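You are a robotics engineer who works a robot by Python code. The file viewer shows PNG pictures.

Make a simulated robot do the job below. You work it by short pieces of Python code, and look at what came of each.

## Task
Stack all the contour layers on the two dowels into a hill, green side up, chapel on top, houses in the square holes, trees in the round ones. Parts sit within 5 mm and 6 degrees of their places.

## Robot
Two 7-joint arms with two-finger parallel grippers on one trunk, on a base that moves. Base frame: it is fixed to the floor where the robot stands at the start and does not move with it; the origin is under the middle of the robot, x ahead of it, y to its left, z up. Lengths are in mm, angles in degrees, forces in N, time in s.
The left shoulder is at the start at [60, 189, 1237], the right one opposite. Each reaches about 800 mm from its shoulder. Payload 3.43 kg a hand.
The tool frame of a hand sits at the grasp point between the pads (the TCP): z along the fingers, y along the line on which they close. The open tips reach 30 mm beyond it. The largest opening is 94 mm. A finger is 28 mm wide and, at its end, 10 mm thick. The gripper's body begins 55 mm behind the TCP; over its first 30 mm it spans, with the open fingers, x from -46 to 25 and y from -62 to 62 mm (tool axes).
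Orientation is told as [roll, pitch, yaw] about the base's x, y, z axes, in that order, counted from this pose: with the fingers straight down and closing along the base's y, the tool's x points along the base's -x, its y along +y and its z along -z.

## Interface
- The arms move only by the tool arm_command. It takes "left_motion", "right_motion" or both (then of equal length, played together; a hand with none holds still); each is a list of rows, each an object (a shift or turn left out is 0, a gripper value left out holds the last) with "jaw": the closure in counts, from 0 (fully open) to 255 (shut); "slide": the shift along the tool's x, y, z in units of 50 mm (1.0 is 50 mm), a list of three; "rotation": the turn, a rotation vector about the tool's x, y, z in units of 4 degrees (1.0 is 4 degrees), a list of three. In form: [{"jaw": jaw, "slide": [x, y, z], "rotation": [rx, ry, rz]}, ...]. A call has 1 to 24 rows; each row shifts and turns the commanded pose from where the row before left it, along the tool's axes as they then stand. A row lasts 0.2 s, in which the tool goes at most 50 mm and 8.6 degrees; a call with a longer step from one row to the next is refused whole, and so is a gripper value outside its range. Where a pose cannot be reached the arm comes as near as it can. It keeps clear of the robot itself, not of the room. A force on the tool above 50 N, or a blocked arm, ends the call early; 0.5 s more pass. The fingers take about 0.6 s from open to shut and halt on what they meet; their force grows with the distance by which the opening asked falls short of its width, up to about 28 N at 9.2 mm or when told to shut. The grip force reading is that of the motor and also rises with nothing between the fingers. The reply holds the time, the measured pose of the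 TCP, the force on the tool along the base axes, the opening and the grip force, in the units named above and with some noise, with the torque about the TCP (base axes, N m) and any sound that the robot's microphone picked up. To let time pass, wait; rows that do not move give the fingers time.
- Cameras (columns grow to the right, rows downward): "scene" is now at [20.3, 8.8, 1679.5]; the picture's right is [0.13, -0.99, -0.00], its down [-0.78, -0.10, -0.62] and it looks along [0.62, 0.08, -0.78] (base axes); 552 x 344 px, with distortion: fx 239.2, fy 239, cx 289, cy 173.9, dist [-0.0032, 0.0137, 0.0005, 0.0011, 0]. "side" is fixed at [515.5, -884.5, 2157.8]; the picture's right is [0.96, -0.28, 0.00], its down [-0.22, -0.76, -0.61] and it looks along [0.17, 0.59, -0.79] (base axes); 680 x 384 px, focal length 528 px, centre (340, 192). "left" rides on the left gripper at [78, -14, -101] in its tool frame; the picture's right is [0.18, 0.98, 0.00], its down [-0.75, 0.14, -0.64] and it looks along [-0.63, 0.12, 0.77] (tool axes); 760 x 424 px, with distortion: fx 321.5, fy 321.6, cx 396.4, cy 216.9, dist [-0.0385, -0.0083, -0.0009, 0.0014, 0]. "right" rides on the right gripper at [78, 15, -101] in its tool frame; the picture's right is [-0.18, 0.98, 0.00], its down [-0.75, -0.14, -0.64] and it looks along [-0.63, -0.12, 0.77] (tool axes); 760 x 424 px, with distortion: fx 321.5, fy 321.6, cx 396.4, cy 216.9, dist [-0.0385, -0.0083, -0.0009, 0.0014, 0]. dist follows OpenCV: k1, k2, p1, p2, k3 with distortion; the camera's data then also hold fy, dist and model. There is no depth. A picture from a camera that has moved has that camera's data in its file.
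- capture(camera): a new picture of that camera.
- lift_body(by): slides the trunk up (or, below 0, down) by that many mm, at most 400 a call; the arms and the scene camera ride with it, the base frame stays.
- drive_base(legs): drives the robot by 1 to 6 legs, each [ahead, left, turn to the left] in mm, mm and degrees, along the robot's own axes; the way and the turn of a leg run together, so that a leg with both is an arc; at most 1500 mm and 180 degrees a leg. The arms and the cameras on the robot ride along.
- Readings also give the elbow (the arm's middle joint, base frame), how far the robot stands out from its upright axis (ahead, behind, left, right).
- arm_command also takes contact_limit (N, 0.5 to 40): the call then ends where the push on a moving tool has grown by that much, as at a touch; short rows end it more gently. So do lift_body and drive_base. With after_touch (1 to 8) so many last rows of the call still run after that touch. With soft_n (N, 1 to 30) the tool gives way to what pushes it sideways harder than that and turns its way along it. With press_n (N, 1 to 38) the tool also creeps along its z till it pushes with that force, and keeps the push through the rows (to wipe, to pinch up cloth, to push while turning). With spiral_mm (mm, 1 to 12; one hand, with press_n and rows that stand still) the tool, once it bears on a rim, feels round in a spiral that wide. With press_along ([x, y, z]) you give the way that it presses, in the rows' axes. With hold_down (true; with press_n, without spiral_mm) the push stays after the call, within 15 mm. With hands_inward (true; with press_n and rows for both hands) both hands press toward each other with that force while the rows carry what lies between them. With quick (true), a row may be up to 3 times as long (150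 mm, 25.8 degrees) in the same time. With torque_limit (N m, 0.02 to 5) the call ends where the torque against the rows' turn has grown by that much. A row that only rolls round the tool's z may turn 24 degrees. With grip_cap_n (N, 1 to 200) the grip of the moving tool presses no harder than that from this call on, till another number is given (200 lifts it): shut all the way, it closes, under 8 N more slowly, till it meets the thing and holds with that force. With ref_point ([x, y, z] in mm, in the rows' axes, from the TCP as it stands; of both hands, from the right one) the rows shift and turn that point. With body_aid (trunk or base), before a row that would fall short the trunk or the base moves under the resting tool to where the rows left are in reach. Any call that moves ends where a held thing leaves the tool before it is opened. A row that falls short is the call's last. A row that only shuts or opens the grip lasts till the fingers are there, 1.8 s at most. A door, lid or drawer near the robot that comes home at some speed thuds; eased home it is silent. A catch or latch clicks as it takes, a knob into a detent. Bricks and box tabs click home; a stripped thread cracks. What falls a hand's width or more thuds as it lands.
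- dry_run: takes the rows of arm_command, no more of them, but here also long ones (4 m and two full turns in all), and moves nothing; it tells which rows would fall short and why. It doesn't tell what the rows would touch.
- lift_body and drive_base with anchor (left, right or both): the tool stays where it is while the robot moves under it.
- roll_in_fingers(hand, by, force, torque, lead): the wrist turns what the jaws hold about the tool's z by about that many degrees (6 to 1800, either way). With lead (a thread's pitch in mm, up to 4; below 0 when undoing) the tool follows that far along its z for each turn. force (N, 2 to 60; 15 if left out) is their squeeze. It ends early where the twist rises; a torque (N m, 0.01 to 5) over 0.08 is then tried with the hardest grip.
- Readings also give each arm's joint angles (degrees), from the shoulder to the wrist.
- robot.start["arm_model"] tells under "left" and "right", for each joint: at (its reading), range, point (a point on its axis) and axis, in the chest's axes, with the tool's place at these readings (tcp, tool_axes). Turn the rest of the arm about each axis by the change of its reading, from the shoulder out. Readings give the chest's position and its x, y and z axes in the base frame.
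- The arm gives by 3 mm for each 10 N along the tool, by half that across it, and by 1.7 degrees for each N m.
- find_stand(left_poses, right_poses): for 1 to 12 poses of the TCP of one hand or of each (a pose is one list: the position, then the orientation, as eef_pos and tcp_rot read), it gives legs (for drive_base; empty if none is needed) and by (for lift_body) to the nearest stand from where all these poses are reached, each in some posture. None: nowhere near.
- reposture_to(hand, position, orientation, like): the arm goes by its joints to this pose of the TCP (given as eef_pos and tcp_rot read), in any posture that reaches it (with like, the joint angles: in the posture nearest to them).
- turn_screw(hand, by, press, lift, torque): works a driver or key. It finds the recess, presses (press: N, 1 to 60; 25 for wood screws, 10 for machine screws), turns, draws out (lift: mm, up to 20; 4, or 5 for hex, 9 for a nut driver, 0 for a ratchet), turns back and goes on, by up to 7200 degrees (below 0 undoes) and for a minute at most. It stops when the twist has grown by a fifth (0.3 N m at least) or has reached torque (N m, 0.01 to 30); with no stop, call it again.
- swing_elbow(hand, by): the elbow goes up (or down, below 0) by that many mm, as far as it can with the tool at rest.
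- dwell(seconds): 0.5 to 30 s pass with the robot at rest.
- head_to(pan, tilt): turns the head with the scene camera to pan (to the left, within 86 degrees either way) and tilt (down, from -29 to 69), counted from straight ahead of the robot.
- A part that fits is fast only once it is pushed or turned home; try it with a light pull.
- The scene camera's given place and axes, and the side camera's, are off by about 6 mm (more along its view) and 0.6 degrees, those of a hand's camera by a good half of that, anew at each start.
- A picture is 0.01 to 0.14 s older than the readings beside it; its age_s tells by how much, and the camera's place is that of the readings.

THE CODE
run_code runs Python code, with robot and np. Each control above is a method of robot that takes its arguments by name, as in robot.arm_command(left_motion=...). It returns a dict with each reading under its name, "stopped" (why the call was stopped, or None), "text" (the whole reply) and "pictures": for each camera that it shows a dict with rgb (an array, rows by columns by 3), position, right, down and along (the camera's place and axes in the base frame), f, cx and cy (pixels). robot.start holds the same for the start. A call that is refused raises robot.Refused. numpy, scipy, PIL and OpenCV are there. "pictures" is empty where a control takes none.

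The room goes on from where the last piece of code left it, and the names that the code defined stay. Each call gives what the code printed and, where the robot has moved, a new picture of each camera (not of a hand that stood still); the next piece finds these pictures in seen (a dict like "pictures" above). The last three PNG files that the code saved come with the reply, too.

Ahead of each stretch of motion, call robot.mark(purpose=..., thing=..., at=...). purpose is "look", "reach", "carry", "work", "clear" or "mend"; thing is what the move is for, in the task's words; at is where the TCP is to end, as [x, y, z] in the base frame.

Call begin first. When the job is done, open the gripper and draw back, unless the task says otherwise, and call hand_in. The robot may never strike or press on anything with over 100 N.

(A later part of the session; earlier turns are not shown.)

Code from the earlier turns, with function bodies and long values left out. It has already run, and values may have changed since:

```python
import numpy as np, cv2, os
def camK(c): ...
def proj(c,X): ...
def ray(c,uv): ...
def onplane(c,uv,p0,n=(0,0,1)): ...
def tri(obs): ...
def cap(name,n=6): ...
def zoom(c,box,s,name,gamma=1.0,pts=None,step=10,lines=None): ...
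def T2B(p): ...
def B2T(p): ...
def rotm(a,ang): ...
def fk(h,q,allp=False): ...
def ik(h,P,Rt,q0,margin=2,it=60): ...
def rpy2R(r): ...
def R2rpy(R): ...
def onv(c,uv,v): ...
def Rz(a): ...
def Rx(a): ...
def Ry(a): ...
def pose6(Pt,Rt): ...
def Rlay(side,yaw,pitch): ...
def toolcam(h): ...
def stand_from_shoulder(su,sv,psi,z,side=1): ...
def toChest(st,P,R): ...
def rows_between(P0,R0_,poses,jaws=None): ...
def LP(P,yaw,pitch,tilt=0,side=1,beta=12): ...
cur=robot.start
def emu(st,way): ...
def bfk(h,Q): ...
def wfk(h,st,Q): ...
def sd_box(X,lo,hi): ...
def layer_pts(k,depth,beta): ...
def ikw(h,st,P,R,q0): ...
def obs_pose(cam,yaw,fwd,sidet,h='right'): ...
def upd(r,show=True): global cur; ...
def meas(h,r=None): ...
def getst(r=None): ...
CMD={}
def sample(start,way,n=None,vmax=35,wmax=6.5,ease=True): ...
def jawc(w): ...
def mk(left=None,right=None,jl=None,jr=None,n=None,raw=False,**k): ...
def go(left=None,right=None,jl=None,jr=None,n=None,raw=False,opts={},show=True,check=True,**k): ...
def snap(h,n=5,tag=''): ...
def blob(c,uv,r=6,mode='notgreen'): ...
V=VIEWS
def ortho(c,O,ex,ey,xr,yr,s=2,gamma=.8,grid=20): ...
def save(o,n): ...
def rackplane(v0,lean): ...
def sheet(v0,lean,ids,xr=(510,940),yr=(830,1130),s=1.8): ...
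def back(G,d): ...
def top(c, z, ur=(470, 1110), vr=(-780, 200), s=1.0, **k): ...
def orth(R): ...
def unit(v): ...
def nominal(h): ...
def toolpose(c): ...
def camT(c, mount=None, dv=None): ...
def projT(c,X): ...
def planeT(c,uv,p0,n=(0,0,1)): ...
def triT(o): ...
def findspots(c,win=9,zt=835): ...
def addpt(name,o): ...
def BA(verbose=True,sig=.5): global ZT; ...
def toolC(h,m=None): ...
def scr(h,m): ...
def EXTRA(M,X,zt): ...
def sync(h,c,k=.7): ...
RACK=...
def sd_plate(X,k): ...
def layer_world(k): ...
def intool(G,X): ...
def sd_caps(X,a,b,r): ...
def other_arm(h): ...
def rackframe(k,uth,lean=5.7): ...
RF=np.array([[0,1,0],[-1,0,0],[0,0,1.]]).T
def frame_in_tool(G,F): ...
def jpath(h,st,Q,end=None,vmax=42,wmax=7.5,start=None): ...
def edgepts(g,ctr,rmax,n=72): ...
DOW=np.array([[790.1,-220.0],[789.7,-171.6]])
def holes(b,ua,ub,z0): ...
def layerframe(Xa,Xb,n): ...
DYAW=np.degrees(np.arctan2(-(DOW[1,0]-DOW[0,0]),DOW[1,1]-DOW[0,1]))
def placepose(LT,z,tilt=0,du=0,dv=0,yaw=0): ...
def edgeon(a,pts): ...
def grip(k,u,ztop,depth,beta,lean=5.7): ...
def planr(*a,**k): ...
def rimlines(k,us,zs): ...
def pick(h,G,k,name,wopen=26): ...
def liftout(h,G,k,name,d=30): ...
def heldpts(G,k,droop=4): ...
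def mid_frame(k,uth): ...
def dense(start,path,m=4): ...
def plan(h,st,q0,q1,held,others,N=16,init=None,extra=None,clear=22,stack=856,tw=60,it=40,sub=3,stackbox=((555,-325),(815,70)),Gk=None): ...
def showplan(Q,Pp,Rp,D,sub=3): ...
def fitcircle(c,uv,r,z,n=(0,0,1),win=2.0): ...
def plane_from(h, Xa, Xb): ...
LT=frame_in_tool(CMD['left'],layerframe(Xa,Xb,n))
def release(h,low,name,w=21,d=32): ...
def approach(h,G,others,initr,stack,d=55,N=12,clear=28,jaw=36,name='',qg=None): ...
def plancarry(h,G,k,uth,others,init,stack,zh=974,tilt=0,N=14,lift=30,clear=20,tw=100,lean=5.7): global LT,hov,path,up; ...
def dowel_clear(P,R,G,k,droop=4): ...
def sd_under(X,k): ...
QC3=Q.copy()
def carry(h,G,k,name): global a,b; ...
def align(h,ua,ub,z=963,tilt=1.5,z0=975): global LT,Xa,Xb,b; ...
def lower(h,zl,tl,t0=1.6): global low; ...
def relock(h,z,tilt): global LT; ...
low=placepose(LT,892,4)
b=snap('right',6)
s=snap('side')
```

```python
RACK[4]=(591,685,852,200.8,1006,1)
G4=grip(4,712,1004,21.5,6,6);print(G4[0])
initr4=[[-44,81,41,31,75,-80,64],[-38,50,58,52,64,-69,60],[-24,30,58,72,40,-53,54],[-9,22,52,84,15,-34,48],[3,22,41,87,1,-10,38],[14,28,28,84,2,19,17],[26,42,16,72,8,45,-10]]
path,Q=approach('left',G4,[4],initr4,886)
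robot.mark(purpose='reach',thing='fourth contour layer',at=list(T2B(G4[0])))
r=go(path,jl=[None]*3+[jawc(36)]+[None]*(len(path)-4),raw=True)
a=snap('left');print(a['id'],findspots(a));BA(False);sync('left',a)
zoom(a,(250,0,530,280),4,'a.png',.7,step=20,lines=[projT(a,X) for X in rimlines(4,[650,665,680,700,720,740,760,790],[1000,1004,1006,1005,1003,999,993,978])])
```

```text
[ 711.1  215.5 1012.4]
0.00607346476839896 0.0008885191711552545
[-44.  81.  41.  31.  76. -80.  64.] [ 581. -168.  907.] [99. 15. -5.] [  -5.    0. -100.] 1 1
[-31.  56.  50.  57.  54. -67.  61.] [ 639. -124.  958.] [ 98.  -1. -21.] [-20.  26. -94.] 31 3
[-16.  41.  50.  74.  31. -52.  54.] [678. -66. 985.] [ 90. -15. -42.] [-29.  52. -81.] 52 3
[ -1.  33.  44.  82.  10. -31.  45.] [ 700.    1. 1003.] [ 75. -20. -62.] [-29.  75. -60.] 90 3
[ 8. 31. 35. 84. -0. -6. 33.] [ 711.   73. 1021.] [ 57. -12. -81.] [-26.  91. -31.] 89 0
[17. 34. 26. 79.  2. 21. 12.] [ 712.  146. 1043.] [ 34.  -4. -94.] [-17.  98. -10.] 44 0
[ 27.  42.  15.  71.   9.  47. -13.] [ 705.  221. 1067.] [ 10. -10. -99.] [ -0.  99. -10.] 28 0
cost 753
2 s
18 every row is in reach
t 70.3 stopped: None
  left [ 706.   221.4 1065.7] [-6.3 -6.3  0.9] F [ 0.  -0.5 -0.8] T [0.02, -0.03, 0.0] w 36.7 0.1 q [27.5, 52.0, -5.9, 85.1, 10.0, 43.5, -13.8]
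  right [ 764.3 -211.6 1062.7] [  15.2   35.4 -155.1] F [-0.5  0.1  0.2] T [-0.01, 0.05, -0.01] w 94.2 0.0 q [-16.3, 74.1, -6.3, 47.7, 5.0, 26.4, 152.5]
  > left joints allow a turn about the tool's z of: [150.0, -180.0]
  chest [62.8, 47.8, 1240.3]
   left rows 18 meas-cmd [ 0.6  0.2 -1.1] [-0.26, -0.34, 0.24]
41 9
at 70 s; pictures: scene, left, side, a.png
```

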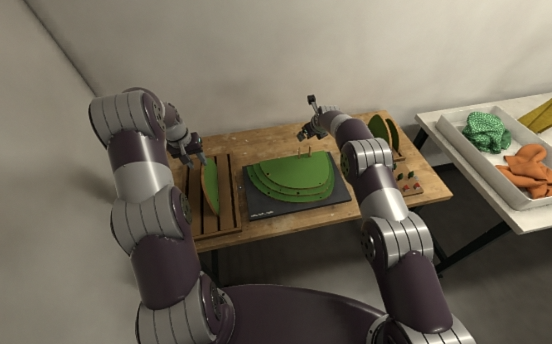

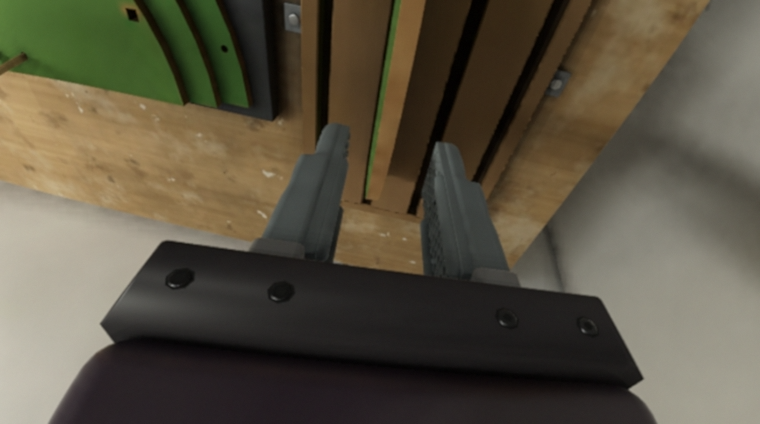

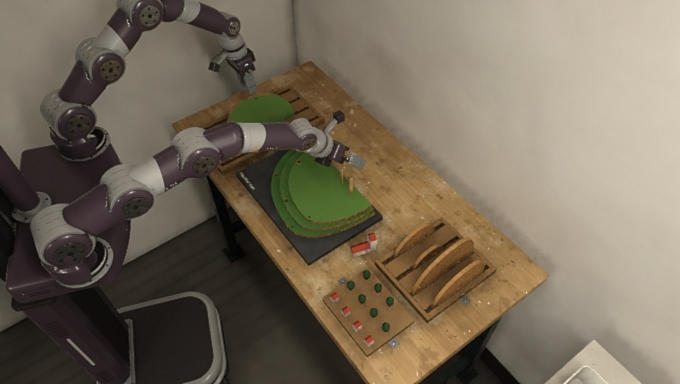

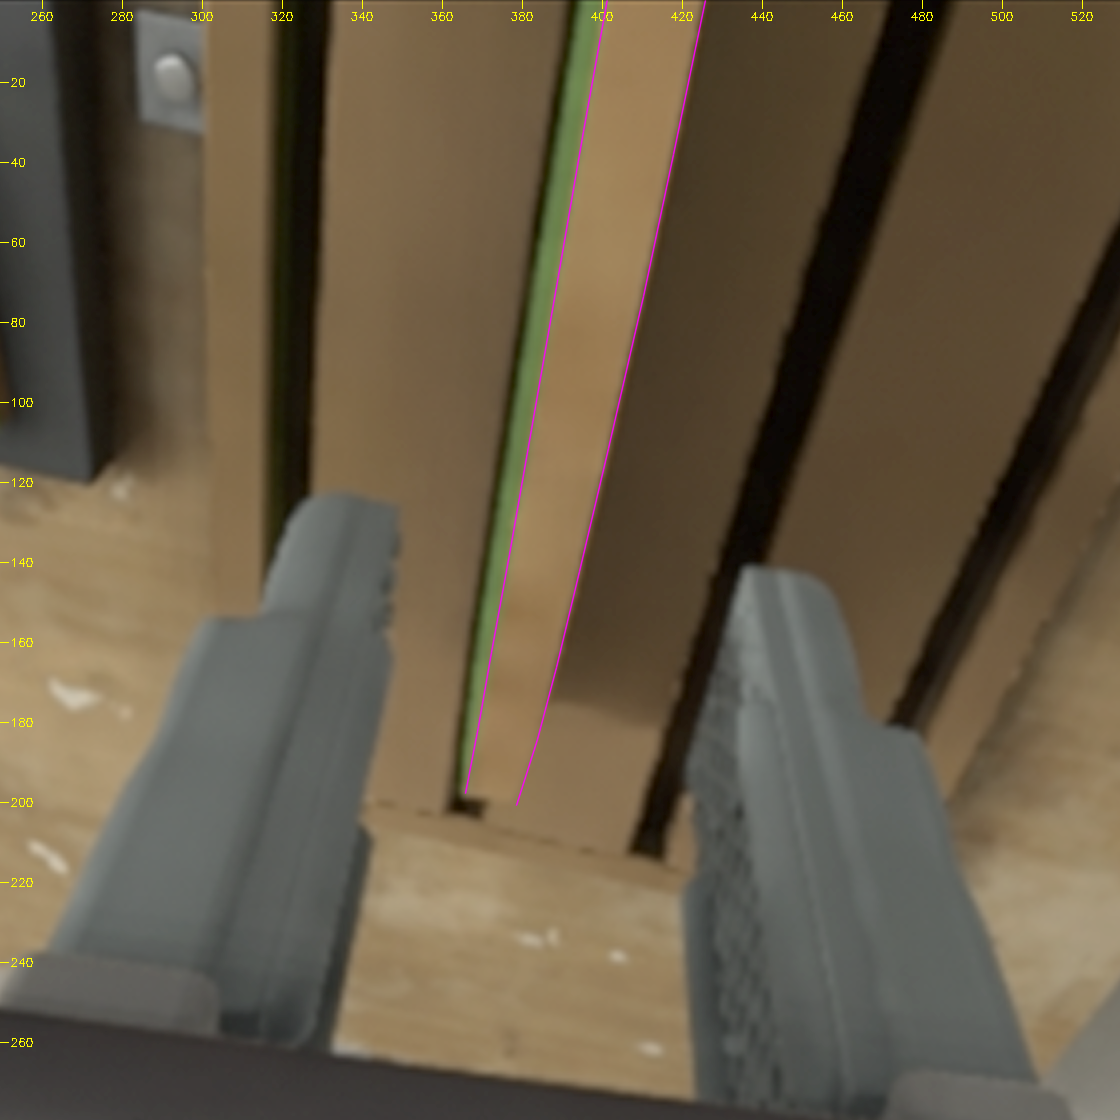

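```python
r=pick('left',G4,4,'fourth contour layer')
init4=QC3.copy();init4[:,0]+=np.linspace(7,4,len(init4))
Q,ok=plancarry('left',G4,4,657,[],init4,886,lean=6,zh=972);print(ok)
if ok and abs(cur['left_grip_width']-10)<1: carry('left',G4,4,'fourth contour layer')
```

```text
t 72.4 stopped: None
  left [ 710.9  215.8 1013.2] [-6.3 -5.8  0.7] F [-1.3 -2.4  0.6] T [-0.24, 0.04, 0.11] w 10.0 27.8 q [26.7, 58.2, -3.7, 81.7, 10.9, 39.1, -14.5]
  right [ 764.1 -211.8 1062.9] [  15.2   35.4 -155.1] F [ 0.1  0.1 -0.9] T [0.0, 0.0, 0.03] w 94.2 0.1 q [-16.4, 74.1, -6.3, 47.7, 5.0, 26.4, 152.5]
  > left joints allow a turn about the tool's z of: [150.0, -180.0]
  chest [62.5, 47.3, 1240.4]
   left rows 7 meas-cmd [-0.2  0.4  0.8] [-0.27, 0.16, 0.04]
0.003480070163707718 0.004677052576455152
[ 27.  56.  -5.  82.  10.  42. -13.] [ 711.  218. 1042.] [ 10. -10. -99.] [  0.  99. -10.] 17 0
[21. 48. -4. 92.  5. 33. 15.] [ 707.  181. 1072.] [ 22.  -5. -97.] [-34.  93. -12.] 29 0
[ 16.  42.  -2. 100.   1.  20.  42.] [ 705.  141. 1087.] [ 36.  -4. -93.] [-58.  77. -26.] 20 2
[ 11.  39.   3. 106.   0.  -2.  62.] [ 709.   96. 1078.] [ 56.  -9. -83.] [-65.  58. -50.] 22 2
[  4.  41.  10. 107.   9. -30.  70.] [ 717.   46. 1060.] [ 76. -14. -63.] [-55.  38. -74.] 33 2
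[ -8.  50.  17. 100.  27. -53.  73.] [ 715.  -14. 1036.] [ 91.  -7. -41.] [-39.  20. -90.] 20 7
[-23.  63.  20.  83.  47. -70.  74.] [ 691.  -88. 1006.] [ 98.   3. -18.] [-19.   9. -98.] 20 7
[-36.  80.  19.  58.  65. -80.  69.] [ 644. -167.  972.] [99. 11.  0.] [   0.   -0. -100.] 16 7
cost 589
13 s
19 9.7 every row is in reach
True
t 73.7 stopped: None
  left [ 711.2  220.  1043. ] [-5.9 -5.8  0.5] F [ 0.  -0.5 -0.5] T [0.02, -0.02, 0.0] w 10.0 28.0 q [27.0, 55.0, -4.6, 82.4, 9.7, 42.4, -13.7]
  right [ 764.3 -211.7 1062.7] [  15.2   35.4 -155.1] F [-0.7  0.5 -1.1] T [-0.01, 0.03, -0.03] w 94.2 0.1 q [-16.3, 74.1, -6.3, 47.8, 5.0, 26.3, 152.5]
  > left joints allow a turn about the tool's z of: [150.0, -180.0]
  chest [62.9, 47.7, 1240.3]
   left rows 4 meas-cmd [0.1 1.5 0.7] [0.13, 0.17, -0.12]
t 78.4 stopped: None
  left [ 642.6 -166.2  972.5] [-89.8  -0.1  95.9] F [-0.6  0.   0.1] T [0.01, 0.09, -0.01] w 10.0 28.0 q [-36.4, 78.1, 20.9, 59.3, 64.1, -80.1, 70.5]
  right [ 763.2 -212.5 1062.9] [  15.1   35.4 -155.1] F [-0.4 -0.1  0.4] T [0.0, 0.01, -0.02] w 94.2 0.1 q [-16.4, 77.0, -12.4, 51.0, 5.0, 26.3, 152.5]
  > left joints allow a turn about the tool's z of: [240.0, -110.0]
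  chest [63.4, 47.3, 1239.7]
   left rows 19 meas-cmd [-1.5  0.6  0.5] [0.08, 0.21, -0.43]
42 43 11
at 78 s; pictures: scene, left, side, a.png
```

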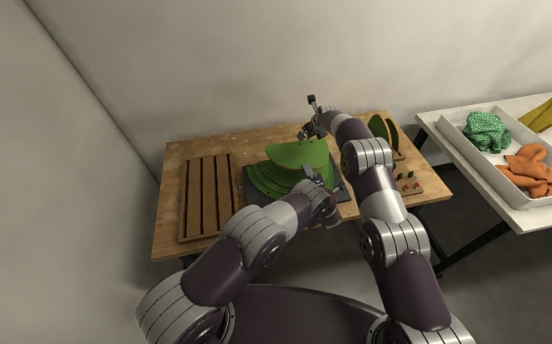

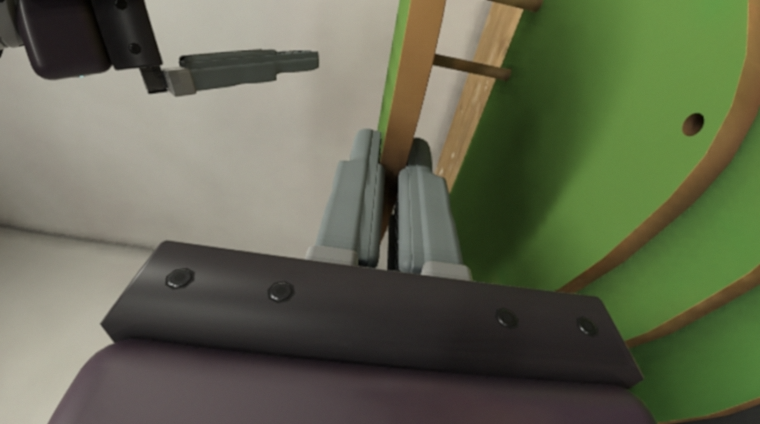

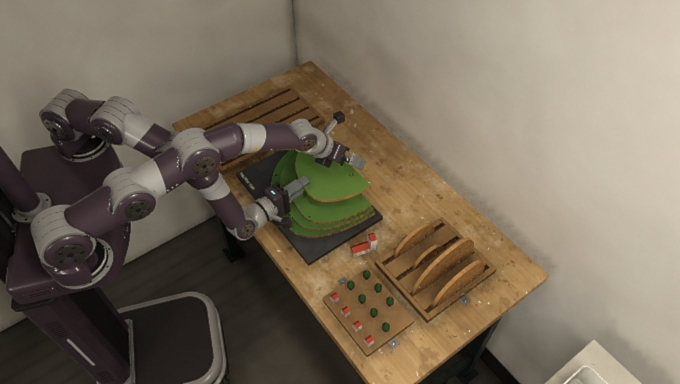

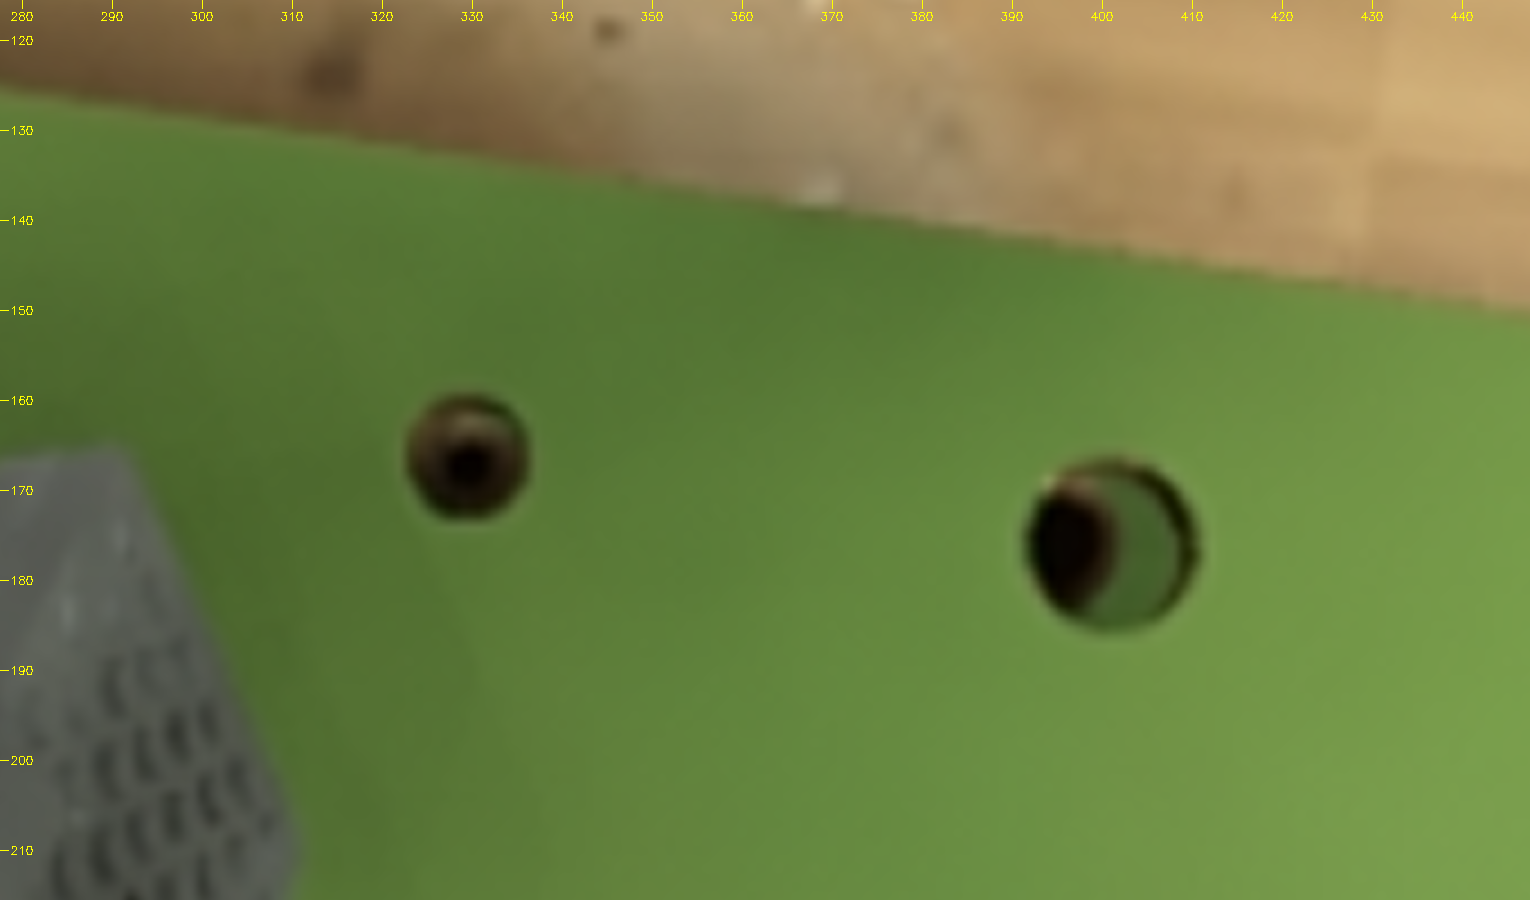

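```python
Xa,Xb=holes(b,(401,176),(329.5,166.3),975);n=plane_from('left',Xa,Xb);n[1]=0;print((n*100).round(1))
LT=frame_in_tool(CMD['left'],layerframe(Xa,Xb,n))
def lower(h,zl,tl,t0=1.6,first=(963,957),du=-.6,lim=7):
    global low
    low=placepose(LT,zl,tl,du=du);zs=list(first)+[946]+list(np.linspace(946,zl,max(2,int(np.ceil((946-zl)/20))+1))[1:])
    w=[placepose(LT,z,t0+(tl-t0)*max(0,957-z)/(957-zl),du=du*max(0,946-z)/(946-zl)) for z in zs];print(low[0])
    return go(raw=True,opts=dict(contact_limit=lim),**{h:w})
r=lower('left',904.5,4)
```

```text
holes [787.19, -222.11, 975.07] [787.32, -173.71, 975.07] dia 12.97 9.12 fit 0.12 0.08
[  1.7   0.  100. ]
[ 646.3 -165.9  913.9]
t 80.1 stopped: stopped in row 4 (left hand): the force on the tool changed by as much as was asked; the commanded pose now lies on the row's line, as far along as the tool got
  left [ 644.2 -165.1  951.3] [-88.9  -0.5  96.4] F [-2.5  0.7 -1.8] T [0.04, 0.18, -0.03] w 10.0 28.2 q [-36.2, 82.7, 19.4, 55.2, 64.8, -78.9, 69.2]
  right [ 763.  -212.3 1063.2] [  15.1   35.4 -155.1] F [-0.6 -0.2 -0.5] T [0.03, -0.01, 0.01] w 94.2 0.0 q [-16.4, 77.1, -12.5, 50.9, 5.0, 26.3, 152.5]
  > left joints allow a turn about the tool's z of: [240.0, -110.0]
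  > stopped in row 4 (left hand): the force on the tool changed by as much as was asked; the commanded pose now lies on the row's line, as far along as the tool got
  chest [62.1, 47.4, 1238.7]
   left rows 6 meas-cmd [0. 0. 0.] [0.0, 0.0, 0.0]
at 80 s; pictures: scene, left, side
```

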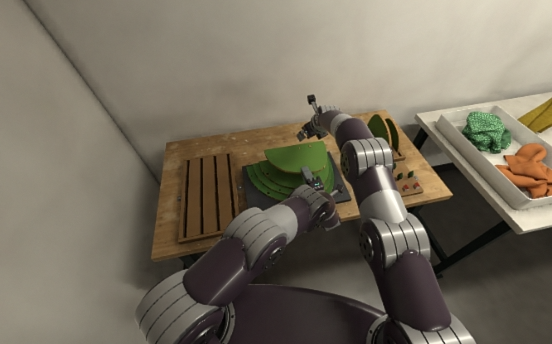

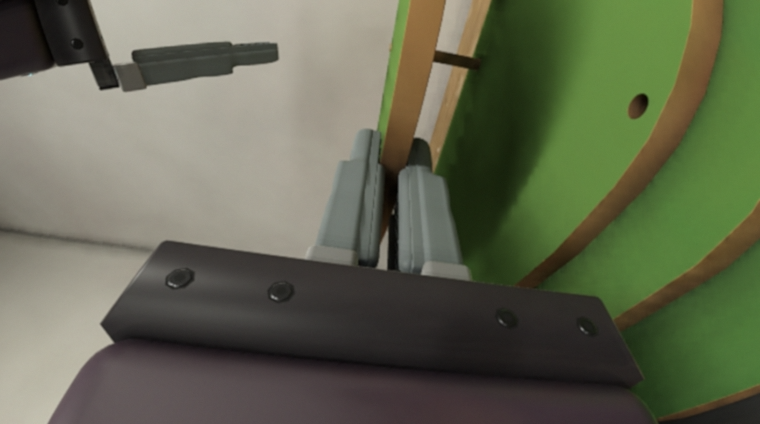

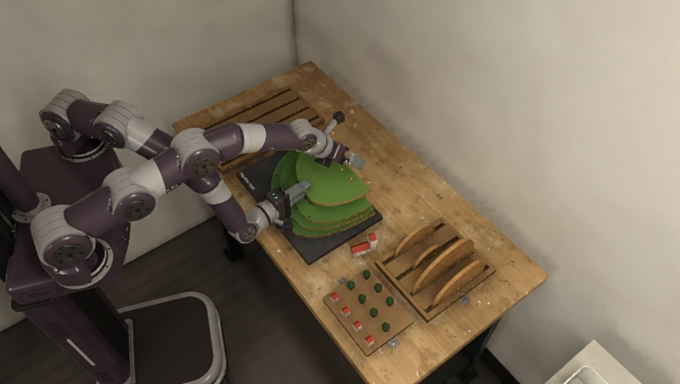

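```python
b=snap('right',6);zoom(b,(300,140,440,200),9,'a.png',.8)
print(b['id'],findspots(b));BA(False)
```

```text
44 11
at 80 s; pictures: a.png
```

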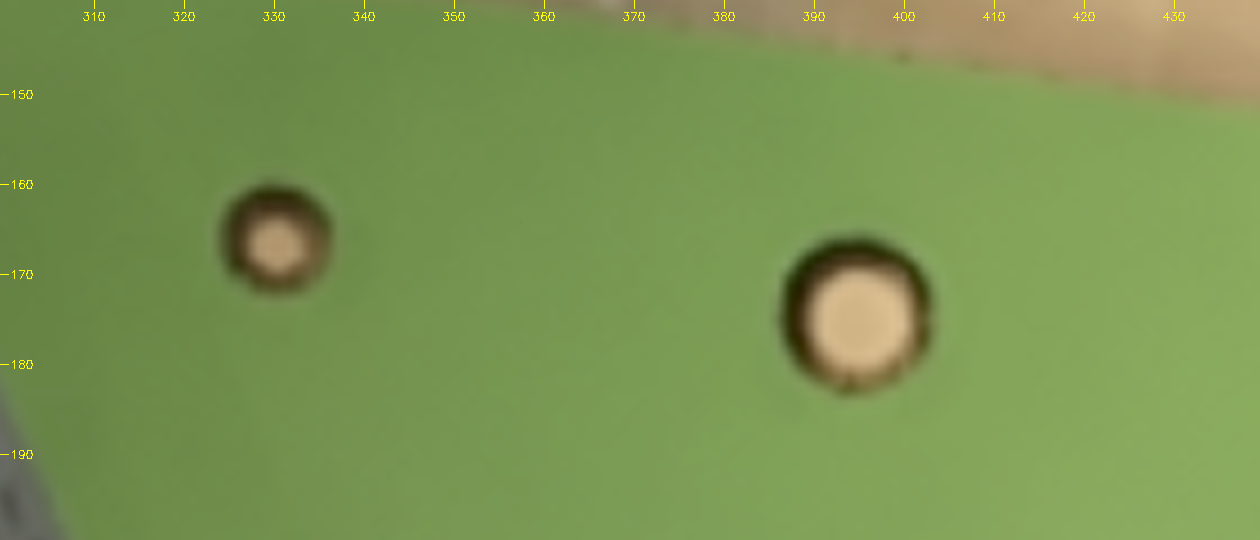

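```python
relock('left',946,2.0);low=placepose(LT,904,4,du=-1.7);print(low[0])
r=go([placepose(LT,941,2.2,du=-1.1),placepose(LT,925,3,du=-1.4),placepose(LT,912,3.6,du=-1.6),low],raw=True,opts=dict(contact_limit=8))
```

```text
[ 642.8 -165.1  914.4]
t 82.1 stopped: None
  left [ 643.8 -165.6  914.6] [-87.1  -0.2  96.3] F [-1.3  1.7  5.4] T [-0.09, 0.13, -0.02] w 9.9 28.0 q [-36.2, 90.1, 17.0, 48.9, 65.7, -76.6, 68.0]
  right [ 762.6 -211.4 1064.3] [  15.1   35.4 -155.1] F [ 0.1  0.1 -0.7] T [-0.01, 0.03, 0.03] w 94.2 0.0 q [-16.4, 77.2, -12.5, 50.8, 5.0, 26.4, 152.5]
  > left joints allow a turn about the tool's z of: [240.0, -110.0]
  chest [60.8, 47.7, 1239.0]
   left rows 4 meas-cmd [ 1.  -0.5  0.2] [-0.49, -0.24, -0.08]
at 82 s; pictures: scene, left, side
```

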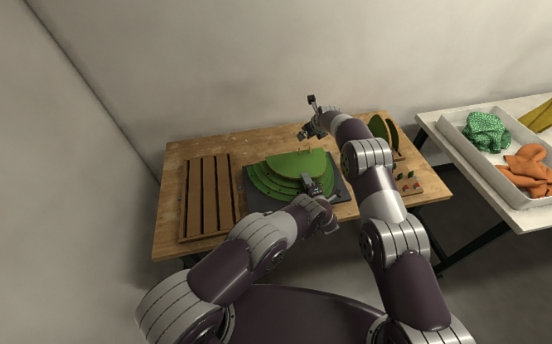

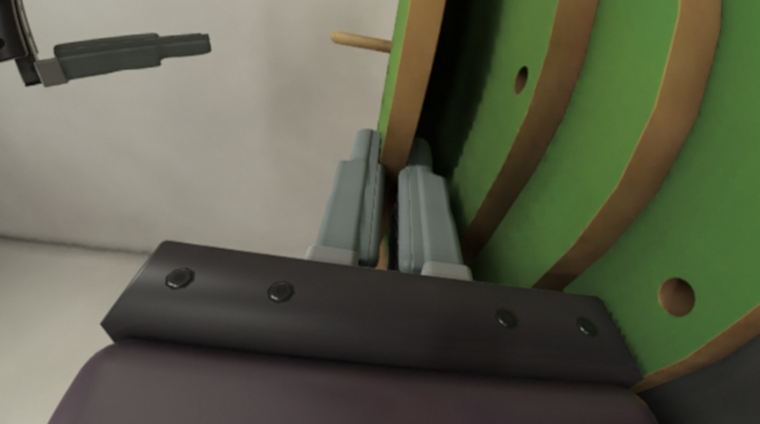

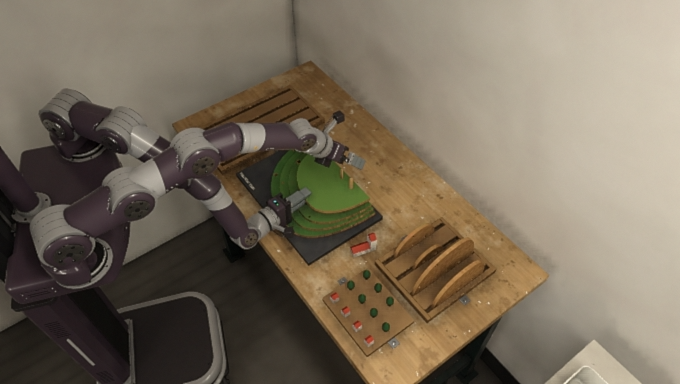

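```python
low2=(low[0]+[0,0,2.5],low[1])
r=release('left',low2,'fourth contour layer',22,33)
b=snap('right',8);s=snap('side');e=snap('scene');print(b['id'],s['id'])
findspots(b);findspots(s);BA()
save(np.vstack([top(camT(b),896,(530,860),(-360,120),2.2,grid=20),top(camT(s),896,(530,860),(-360,120),2.2,grid=20)]),'a.png')
zoom(b,(570,40,760,310),5.5,'b.png',.8)
```

```text
t 83.4 stopped: None
  left [ 610.4 -169.   917.5] [-86.9  -0.4  96.7] F [ 0.6 -0.3 -0.2] T [-0.01, 0.0, 0.01] w 22.1 0.1 q [-40.2, 86.4, 20.0, 53.1, 69.3, -79.3, 70.5]
  right [ 763.2 -213.2 1063.2] [  15.1   35.4 -155.1] F [ 0.1 -0.1 -0.7] T [-0.03, 0.01, 0.01] w 94.2 0.1 q [-16.4, 77.1, -12.5, 50.9, 5.0, 26.4, 152.5]
  > left joints allow a turn about the tool's z of: [240.0, -110.0]
  chest [61.8, 46.1, 1238.9]
   left rows 4 meas-cmd [ 0.4 -0.1 -1.2] [-0.31, -0.02, 0.32]
45 46
ZT 839.5
left [-2.91, 4.29, 1.53, 0.22, -0.19, -0.26] sd [0.5, 0.19, 0.97, 0.05, 0.08, 0.06]
right [3.83, 0.19, 0.14, -0.06, -0.24, 0.12] sd [0.54, 0.18, 0.96, 0.05, 0.07, 0.06]
scene [0.0, -0.0, -0.0, -0.0, -0.0, 0.0] sd [5.0, 5.0, 5.0, 0.45, 0.45, 0.45]
side [0.15, -2.83, -3.93, 0.1, -0.16, 0.08] sd [3.23, 2.92, 2.07, 0.1, 0.12, 0.07]
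0 side [0.1, 0.1, 0.1, 0.1, 0.1, 0.4, 0.2, 0.3, 0.1, 0.2, 3.9, 0.1, 0.1, 0.0, 0.0, 0.2, 0.1, 0.1, 0.5, 0.2, 0.3, 0.4, 0.7, 0.4, 0.6, 0.1, 0.2, 0.3]
2 left [0.3, 0.1, 0.5, 0.0, 0.3]
3 right [0.3, 0.4, 0.4]
5 left [0.2, 0.1, 0.5, 0.2, 0.5, 0.1, 0.2, 0.4, 0.1]
7 left [0.3, 0.1, 0.0, 0.2, 0.1, 0.6, 0.3, 0.1, 0.1, 0.2, 0.4, 0.2, 1.2, 0.3, 0.5]
8 right [0.3, 0.1, 0.4, 0.3, 0.1, 0.3, 0.3]
10 left [0.0, 0.1, 0.0, 0.1, 0.3, 0.6, 0.2]
11 right [0.2, 0.1, 0.2, 0.0, 0.1, 0.1, 0.0, 0.1, 0.2, 2.2, 0.2, 0.2, 0.1, 0.2, 0.5, 0.2, 0.2, 0.4, 0.2, 0.5]
15 right [0.1, 0.1, 0.0, 0.0, 0.1, 0.0, 0.1, 0.1, 0.0, 0.2, 0.1]
18 right [0.1, 0.1, 0.0, 0.1, 0.0, 0.0, 0.1, 0.1, 0.0, 0.1, 0.1]
24 right [0.1, 0.0, 0.0, 0.0, 0.1, 0.0, 0.0, 0.1, 0.1, 0.1, 0.1]
25 side [0.2, 0.0, 0.1, 0.1, 0.1, 0.3, 0.2, 0.3, 0.1, 0.3, 0.0, 0.0, 0.0, 0.0, 0.1, 0.1, 0.2, 0.5, 0.2]
27 left [0.2, 0.1, 0.1, 0.3, 0.6, 0.5]
30 right [0.1, 0.2, 0.1, 0.1, 0.1, 0.1, 0.0, 0.1, 0.2, 0.2, 0.0]
31 right [0.1, 0.1, 0.1, 0.0, 0.0, 0.1, 0.0, 0.1, 0.1, 0.0]
33 right [0.1, 0.1, 0.1, 0.1, 0.0, 0.1, 0.2, 0.1, 0.3, 0.2, 0.0]
34 side [0.2, 0.0, 0.1, 0.1, 0.1, 0.4, 0.2, 0.4, 0.1, 0.3, 0.1, 0.1, 0.0, 0.0, 0.1, 0.1, 0.2, 0.5, 0.2]
35 left [0.1, 0.1, 0.3, 0.2, 0.2, 0.4, 0.2, 0.3]
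37 right [0.1, 0.1, 0.0, 0.1, 0.0, 0.1, 0.1, 0.1, 0.3, 0.0, 0.1]
38 right [0.0, 0.1, 0.1, 0.0, 0.1, 0.1, 0.1, 0.0, 0.1, 0.0, 0.1]
39 right [0.1, 0.0, 0.1, 0.0, 0.2, 0.0, 0.0, 0.1, 0.1, 0.1, 0.1]
40 side [0.2, 0.0, 0.1, 0.1, 0.1, 0.4, 0.2, 0.3, 0.1, 0.2, 0.2, 0.0, 0.0, 0.0, 0.1, 0.1, 0.2, 0.5, 0.2]
41 left [0.2, 0.1, 0.1, 0.2, 0.1, 0.6, 0.8, 0.8, 0.3]
43 right [0.1, 0.1, 0.1, 0.1, 0.1, 0.1, 0.2, 0.1, 0.2, 0.1, 0.1]
44 right [0.1, 0.2, 0.1, 0.1, 0.1, 0.1, 0.2, 0.1, 0.2, 0.2, 0.2]
45 right [0.1, 0.1, 0.0, 0.1, 0.1, 0.0, 0.1, 0.1, 0.1, 0.2, 0.2, 0.2]
46 side [0.2, 0.0, 0.1, 0.1, 0.1, 0.2, 0.4, 0.2, 0.3, 0.1, 0.2, 0.1, 0.0, 0.0, 0.0, 0.1, 0.1, 0.2, 0.5, 0.2]
L1tree [ 638.2  277.4 1076.6]
L3thick [645.8 134.4 868.6]
L3thin [693.  134.9 867.7]
bBL [823.   83.3 857. ]
bBR [ 826.6 -331.8  857.1]
bFL [549.7  82.  857.1]
bFR [ 553.8 -332.8  857. ]
thick [ 789.5 -219.6  952.3]
thin [ 789.5 -171.3  949.2]
at 83 s; pictures: scene, left, side, a.png, b.png
```

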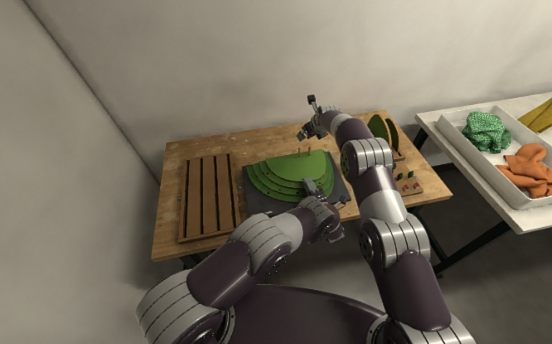

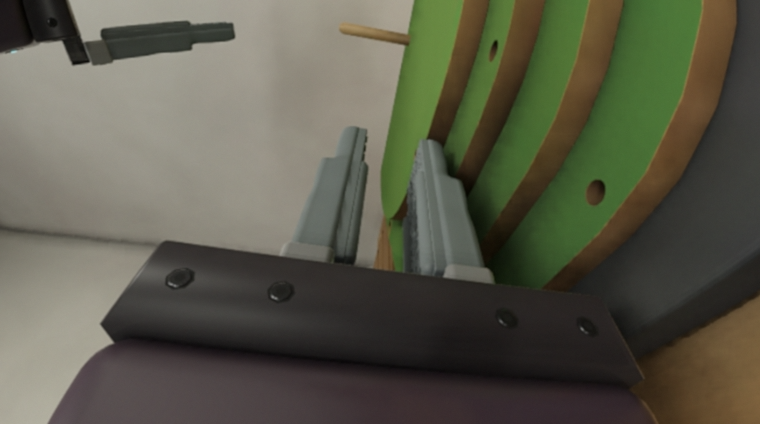

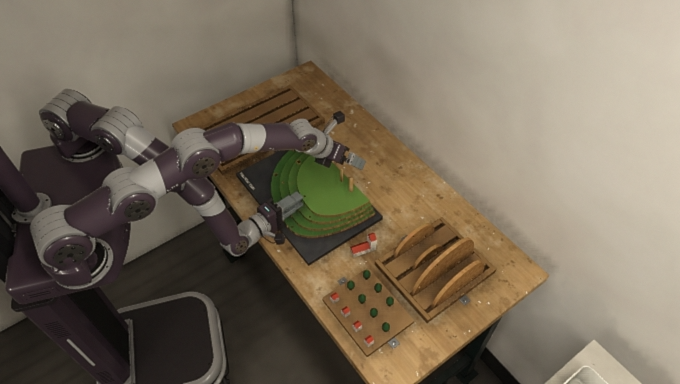

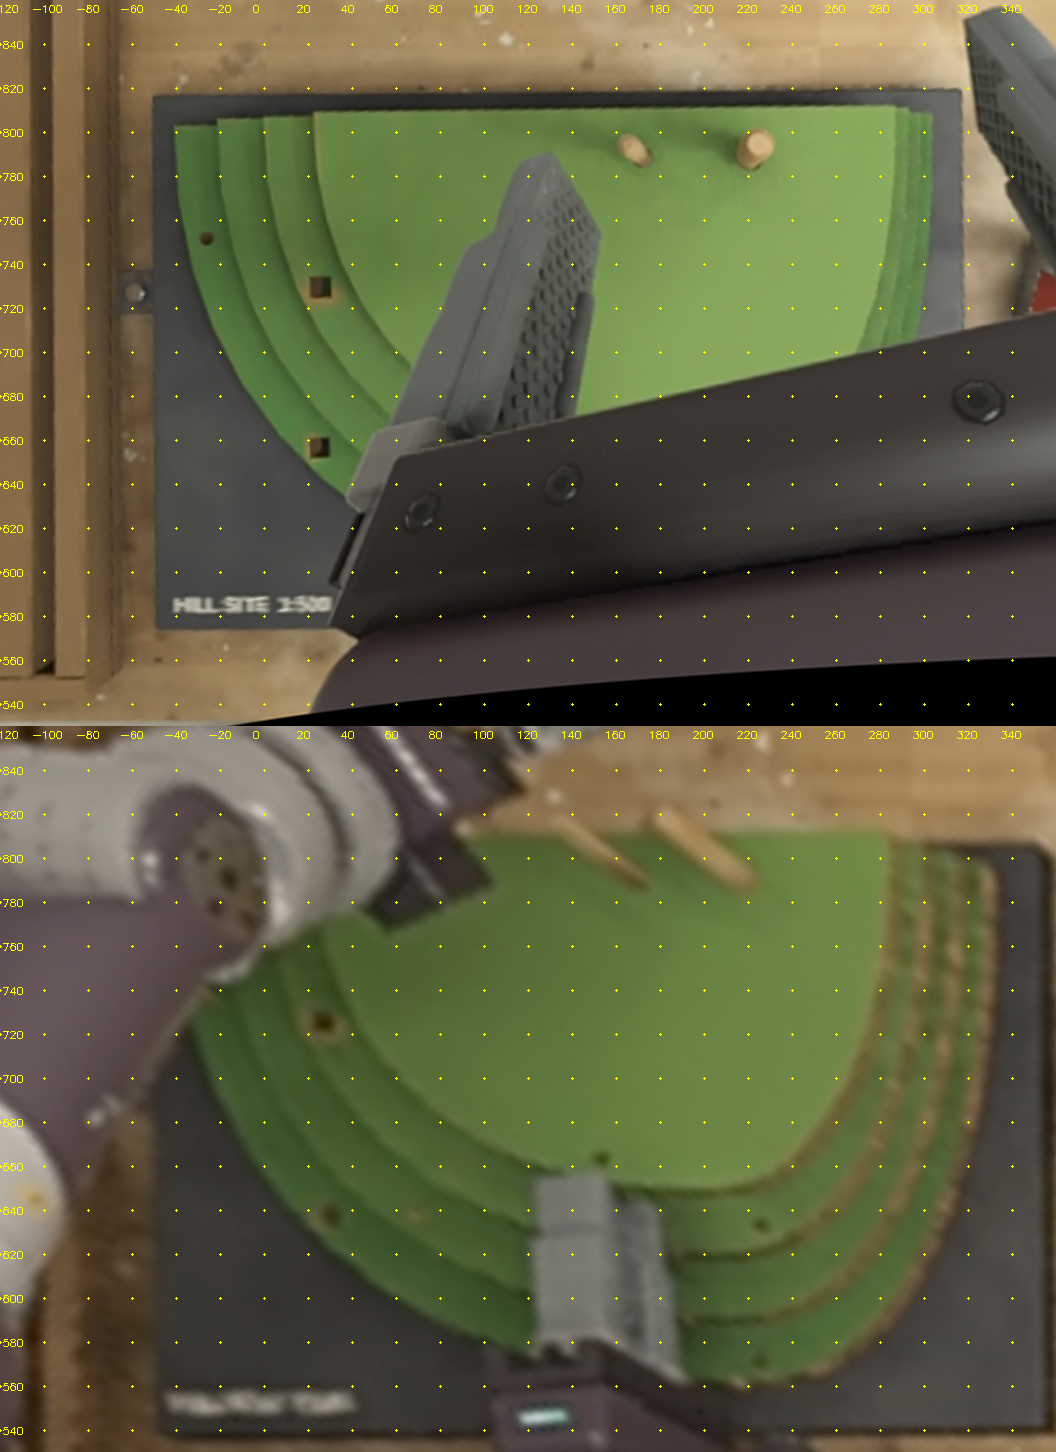

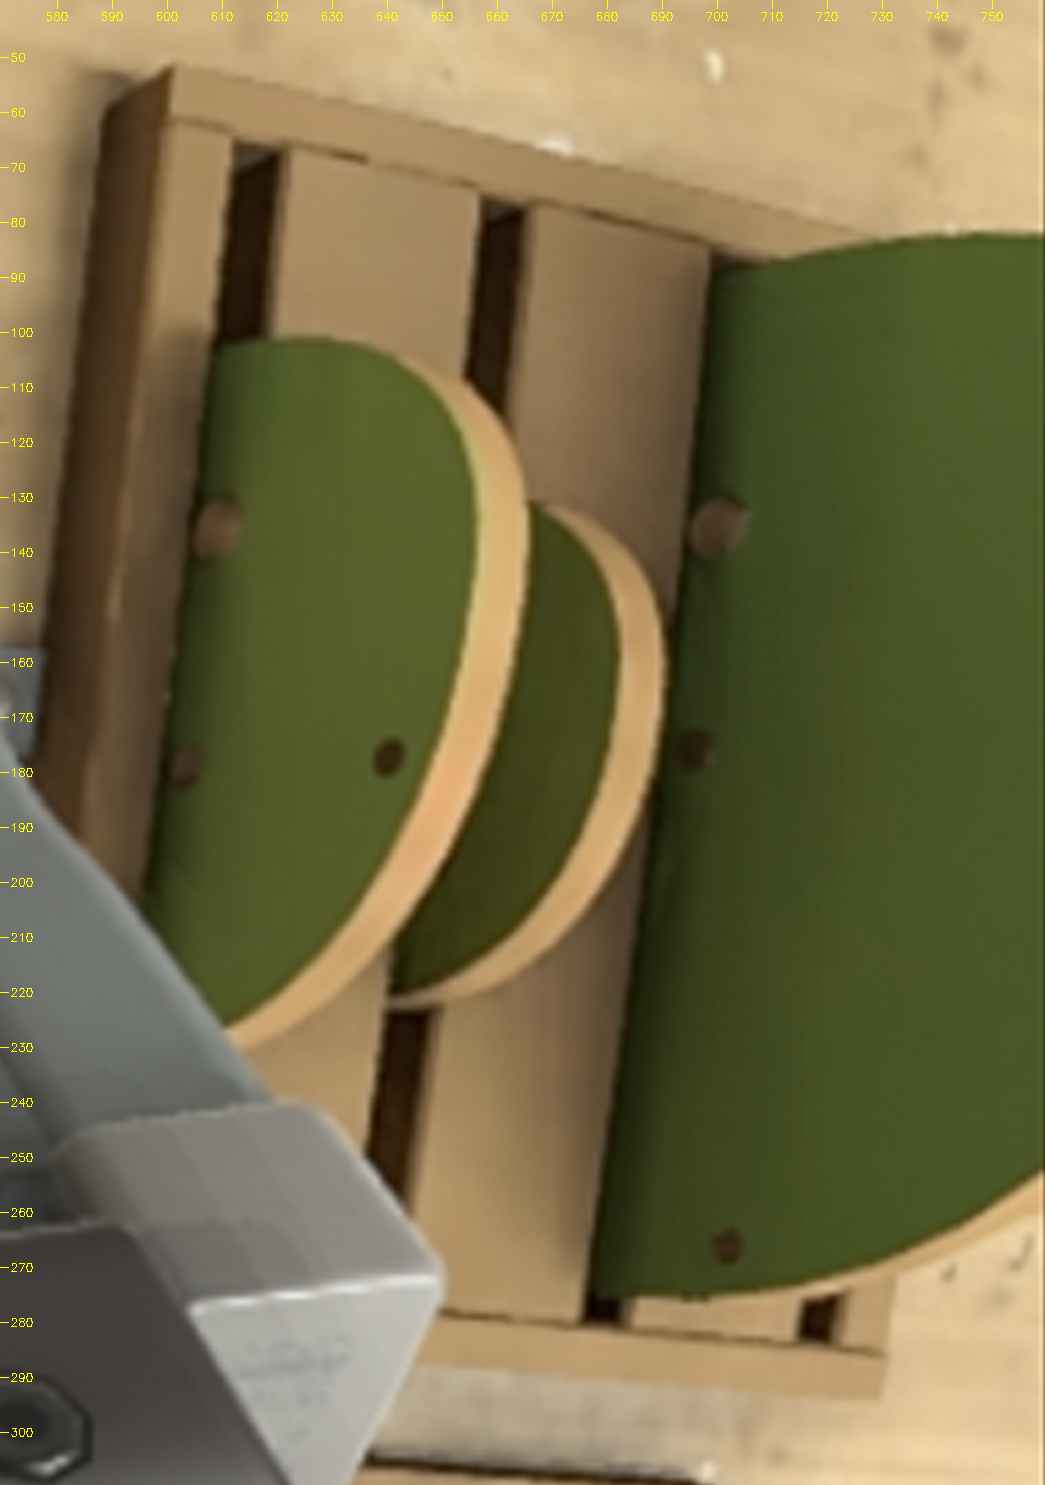

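```python
print('legs',planeT(V[1],[(367,247),(424,262),(221,279)],0), 'white table corner',planeT(V[1],[(405.5,106.5),(505,215)],840))
b=V[45]
print('slots',planeT(b,[(612,64.5),(622.5,67),(657.5,74.5),(666.5,76.5),(699,84.5),(676,280),(685,281),(714.5,283),(723,283.5)],862).round(1).tolist())
print('slots v8',planeT(V[8],[(516,102),(514.5,110),(650,104),(626,148),(622,156)],862).round(1).tolist())
for nm,o in {'L7tree':[(45,(640.3,177.3)),(8,(614,120.3))],'L7thick':[(45,(609.3,135.7)),(8,(618.5,105))],'L7thin':[(45,(603.7,179)),(8,(590.7,104.3))]}.items(): print(nm,*triT(o))
rows=[]
for v0 in(-464,-525,-586,-647):
    rows.append(np.hstack([ortho(camT(V[i]),*rackplane(v0+(-10 if i==0 else 0),-5.9),(715,975),(835,1010),2) for i in (45,1,0)]))
save(np.vstack(rows),'a.png');zoom(V[8],(480,70,690,250),7,'b.png',.7)
```

```text
legs [[  544.1  -688.2     0. ]
 [  360.5 -1027.5     0. ]
 [  550.7   349.2     0. ]] white table corner [[1010.5 -904.2  840. ]
 [ 288.8 -920.9  840. ]]
slots [[955.1, -454.0, 862.0], [955.0, -467.6, 862.0], [955.9, -514.3, 862.0], [956.1, -526.8, 862.0], [956.5, -574.0, 862.0], [721.8, -577.1, 862.0], [721.7, -590.4, 862.0], [722.8, -636.0, 862.0], [723.1, -649.8, 862.0]]
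slots v8 [[724.0, -457.3, 862.0], [725.3, -467.3, 862.0], [934.5, -457.0, 862.0], [935.3, -525.4, 862.0], [936.3, -539.2, 862.0]]
L7tree [ 823.6 -456.8  916.6] [0.1, 0.1]
L7thick [ 873.7 -457.   867.7] [0.3, 0.3]
L7thin [ 825.3 -455.1  870.8] [0.8, 0.8]
at 83 s; pictures: a.png, b.png
```

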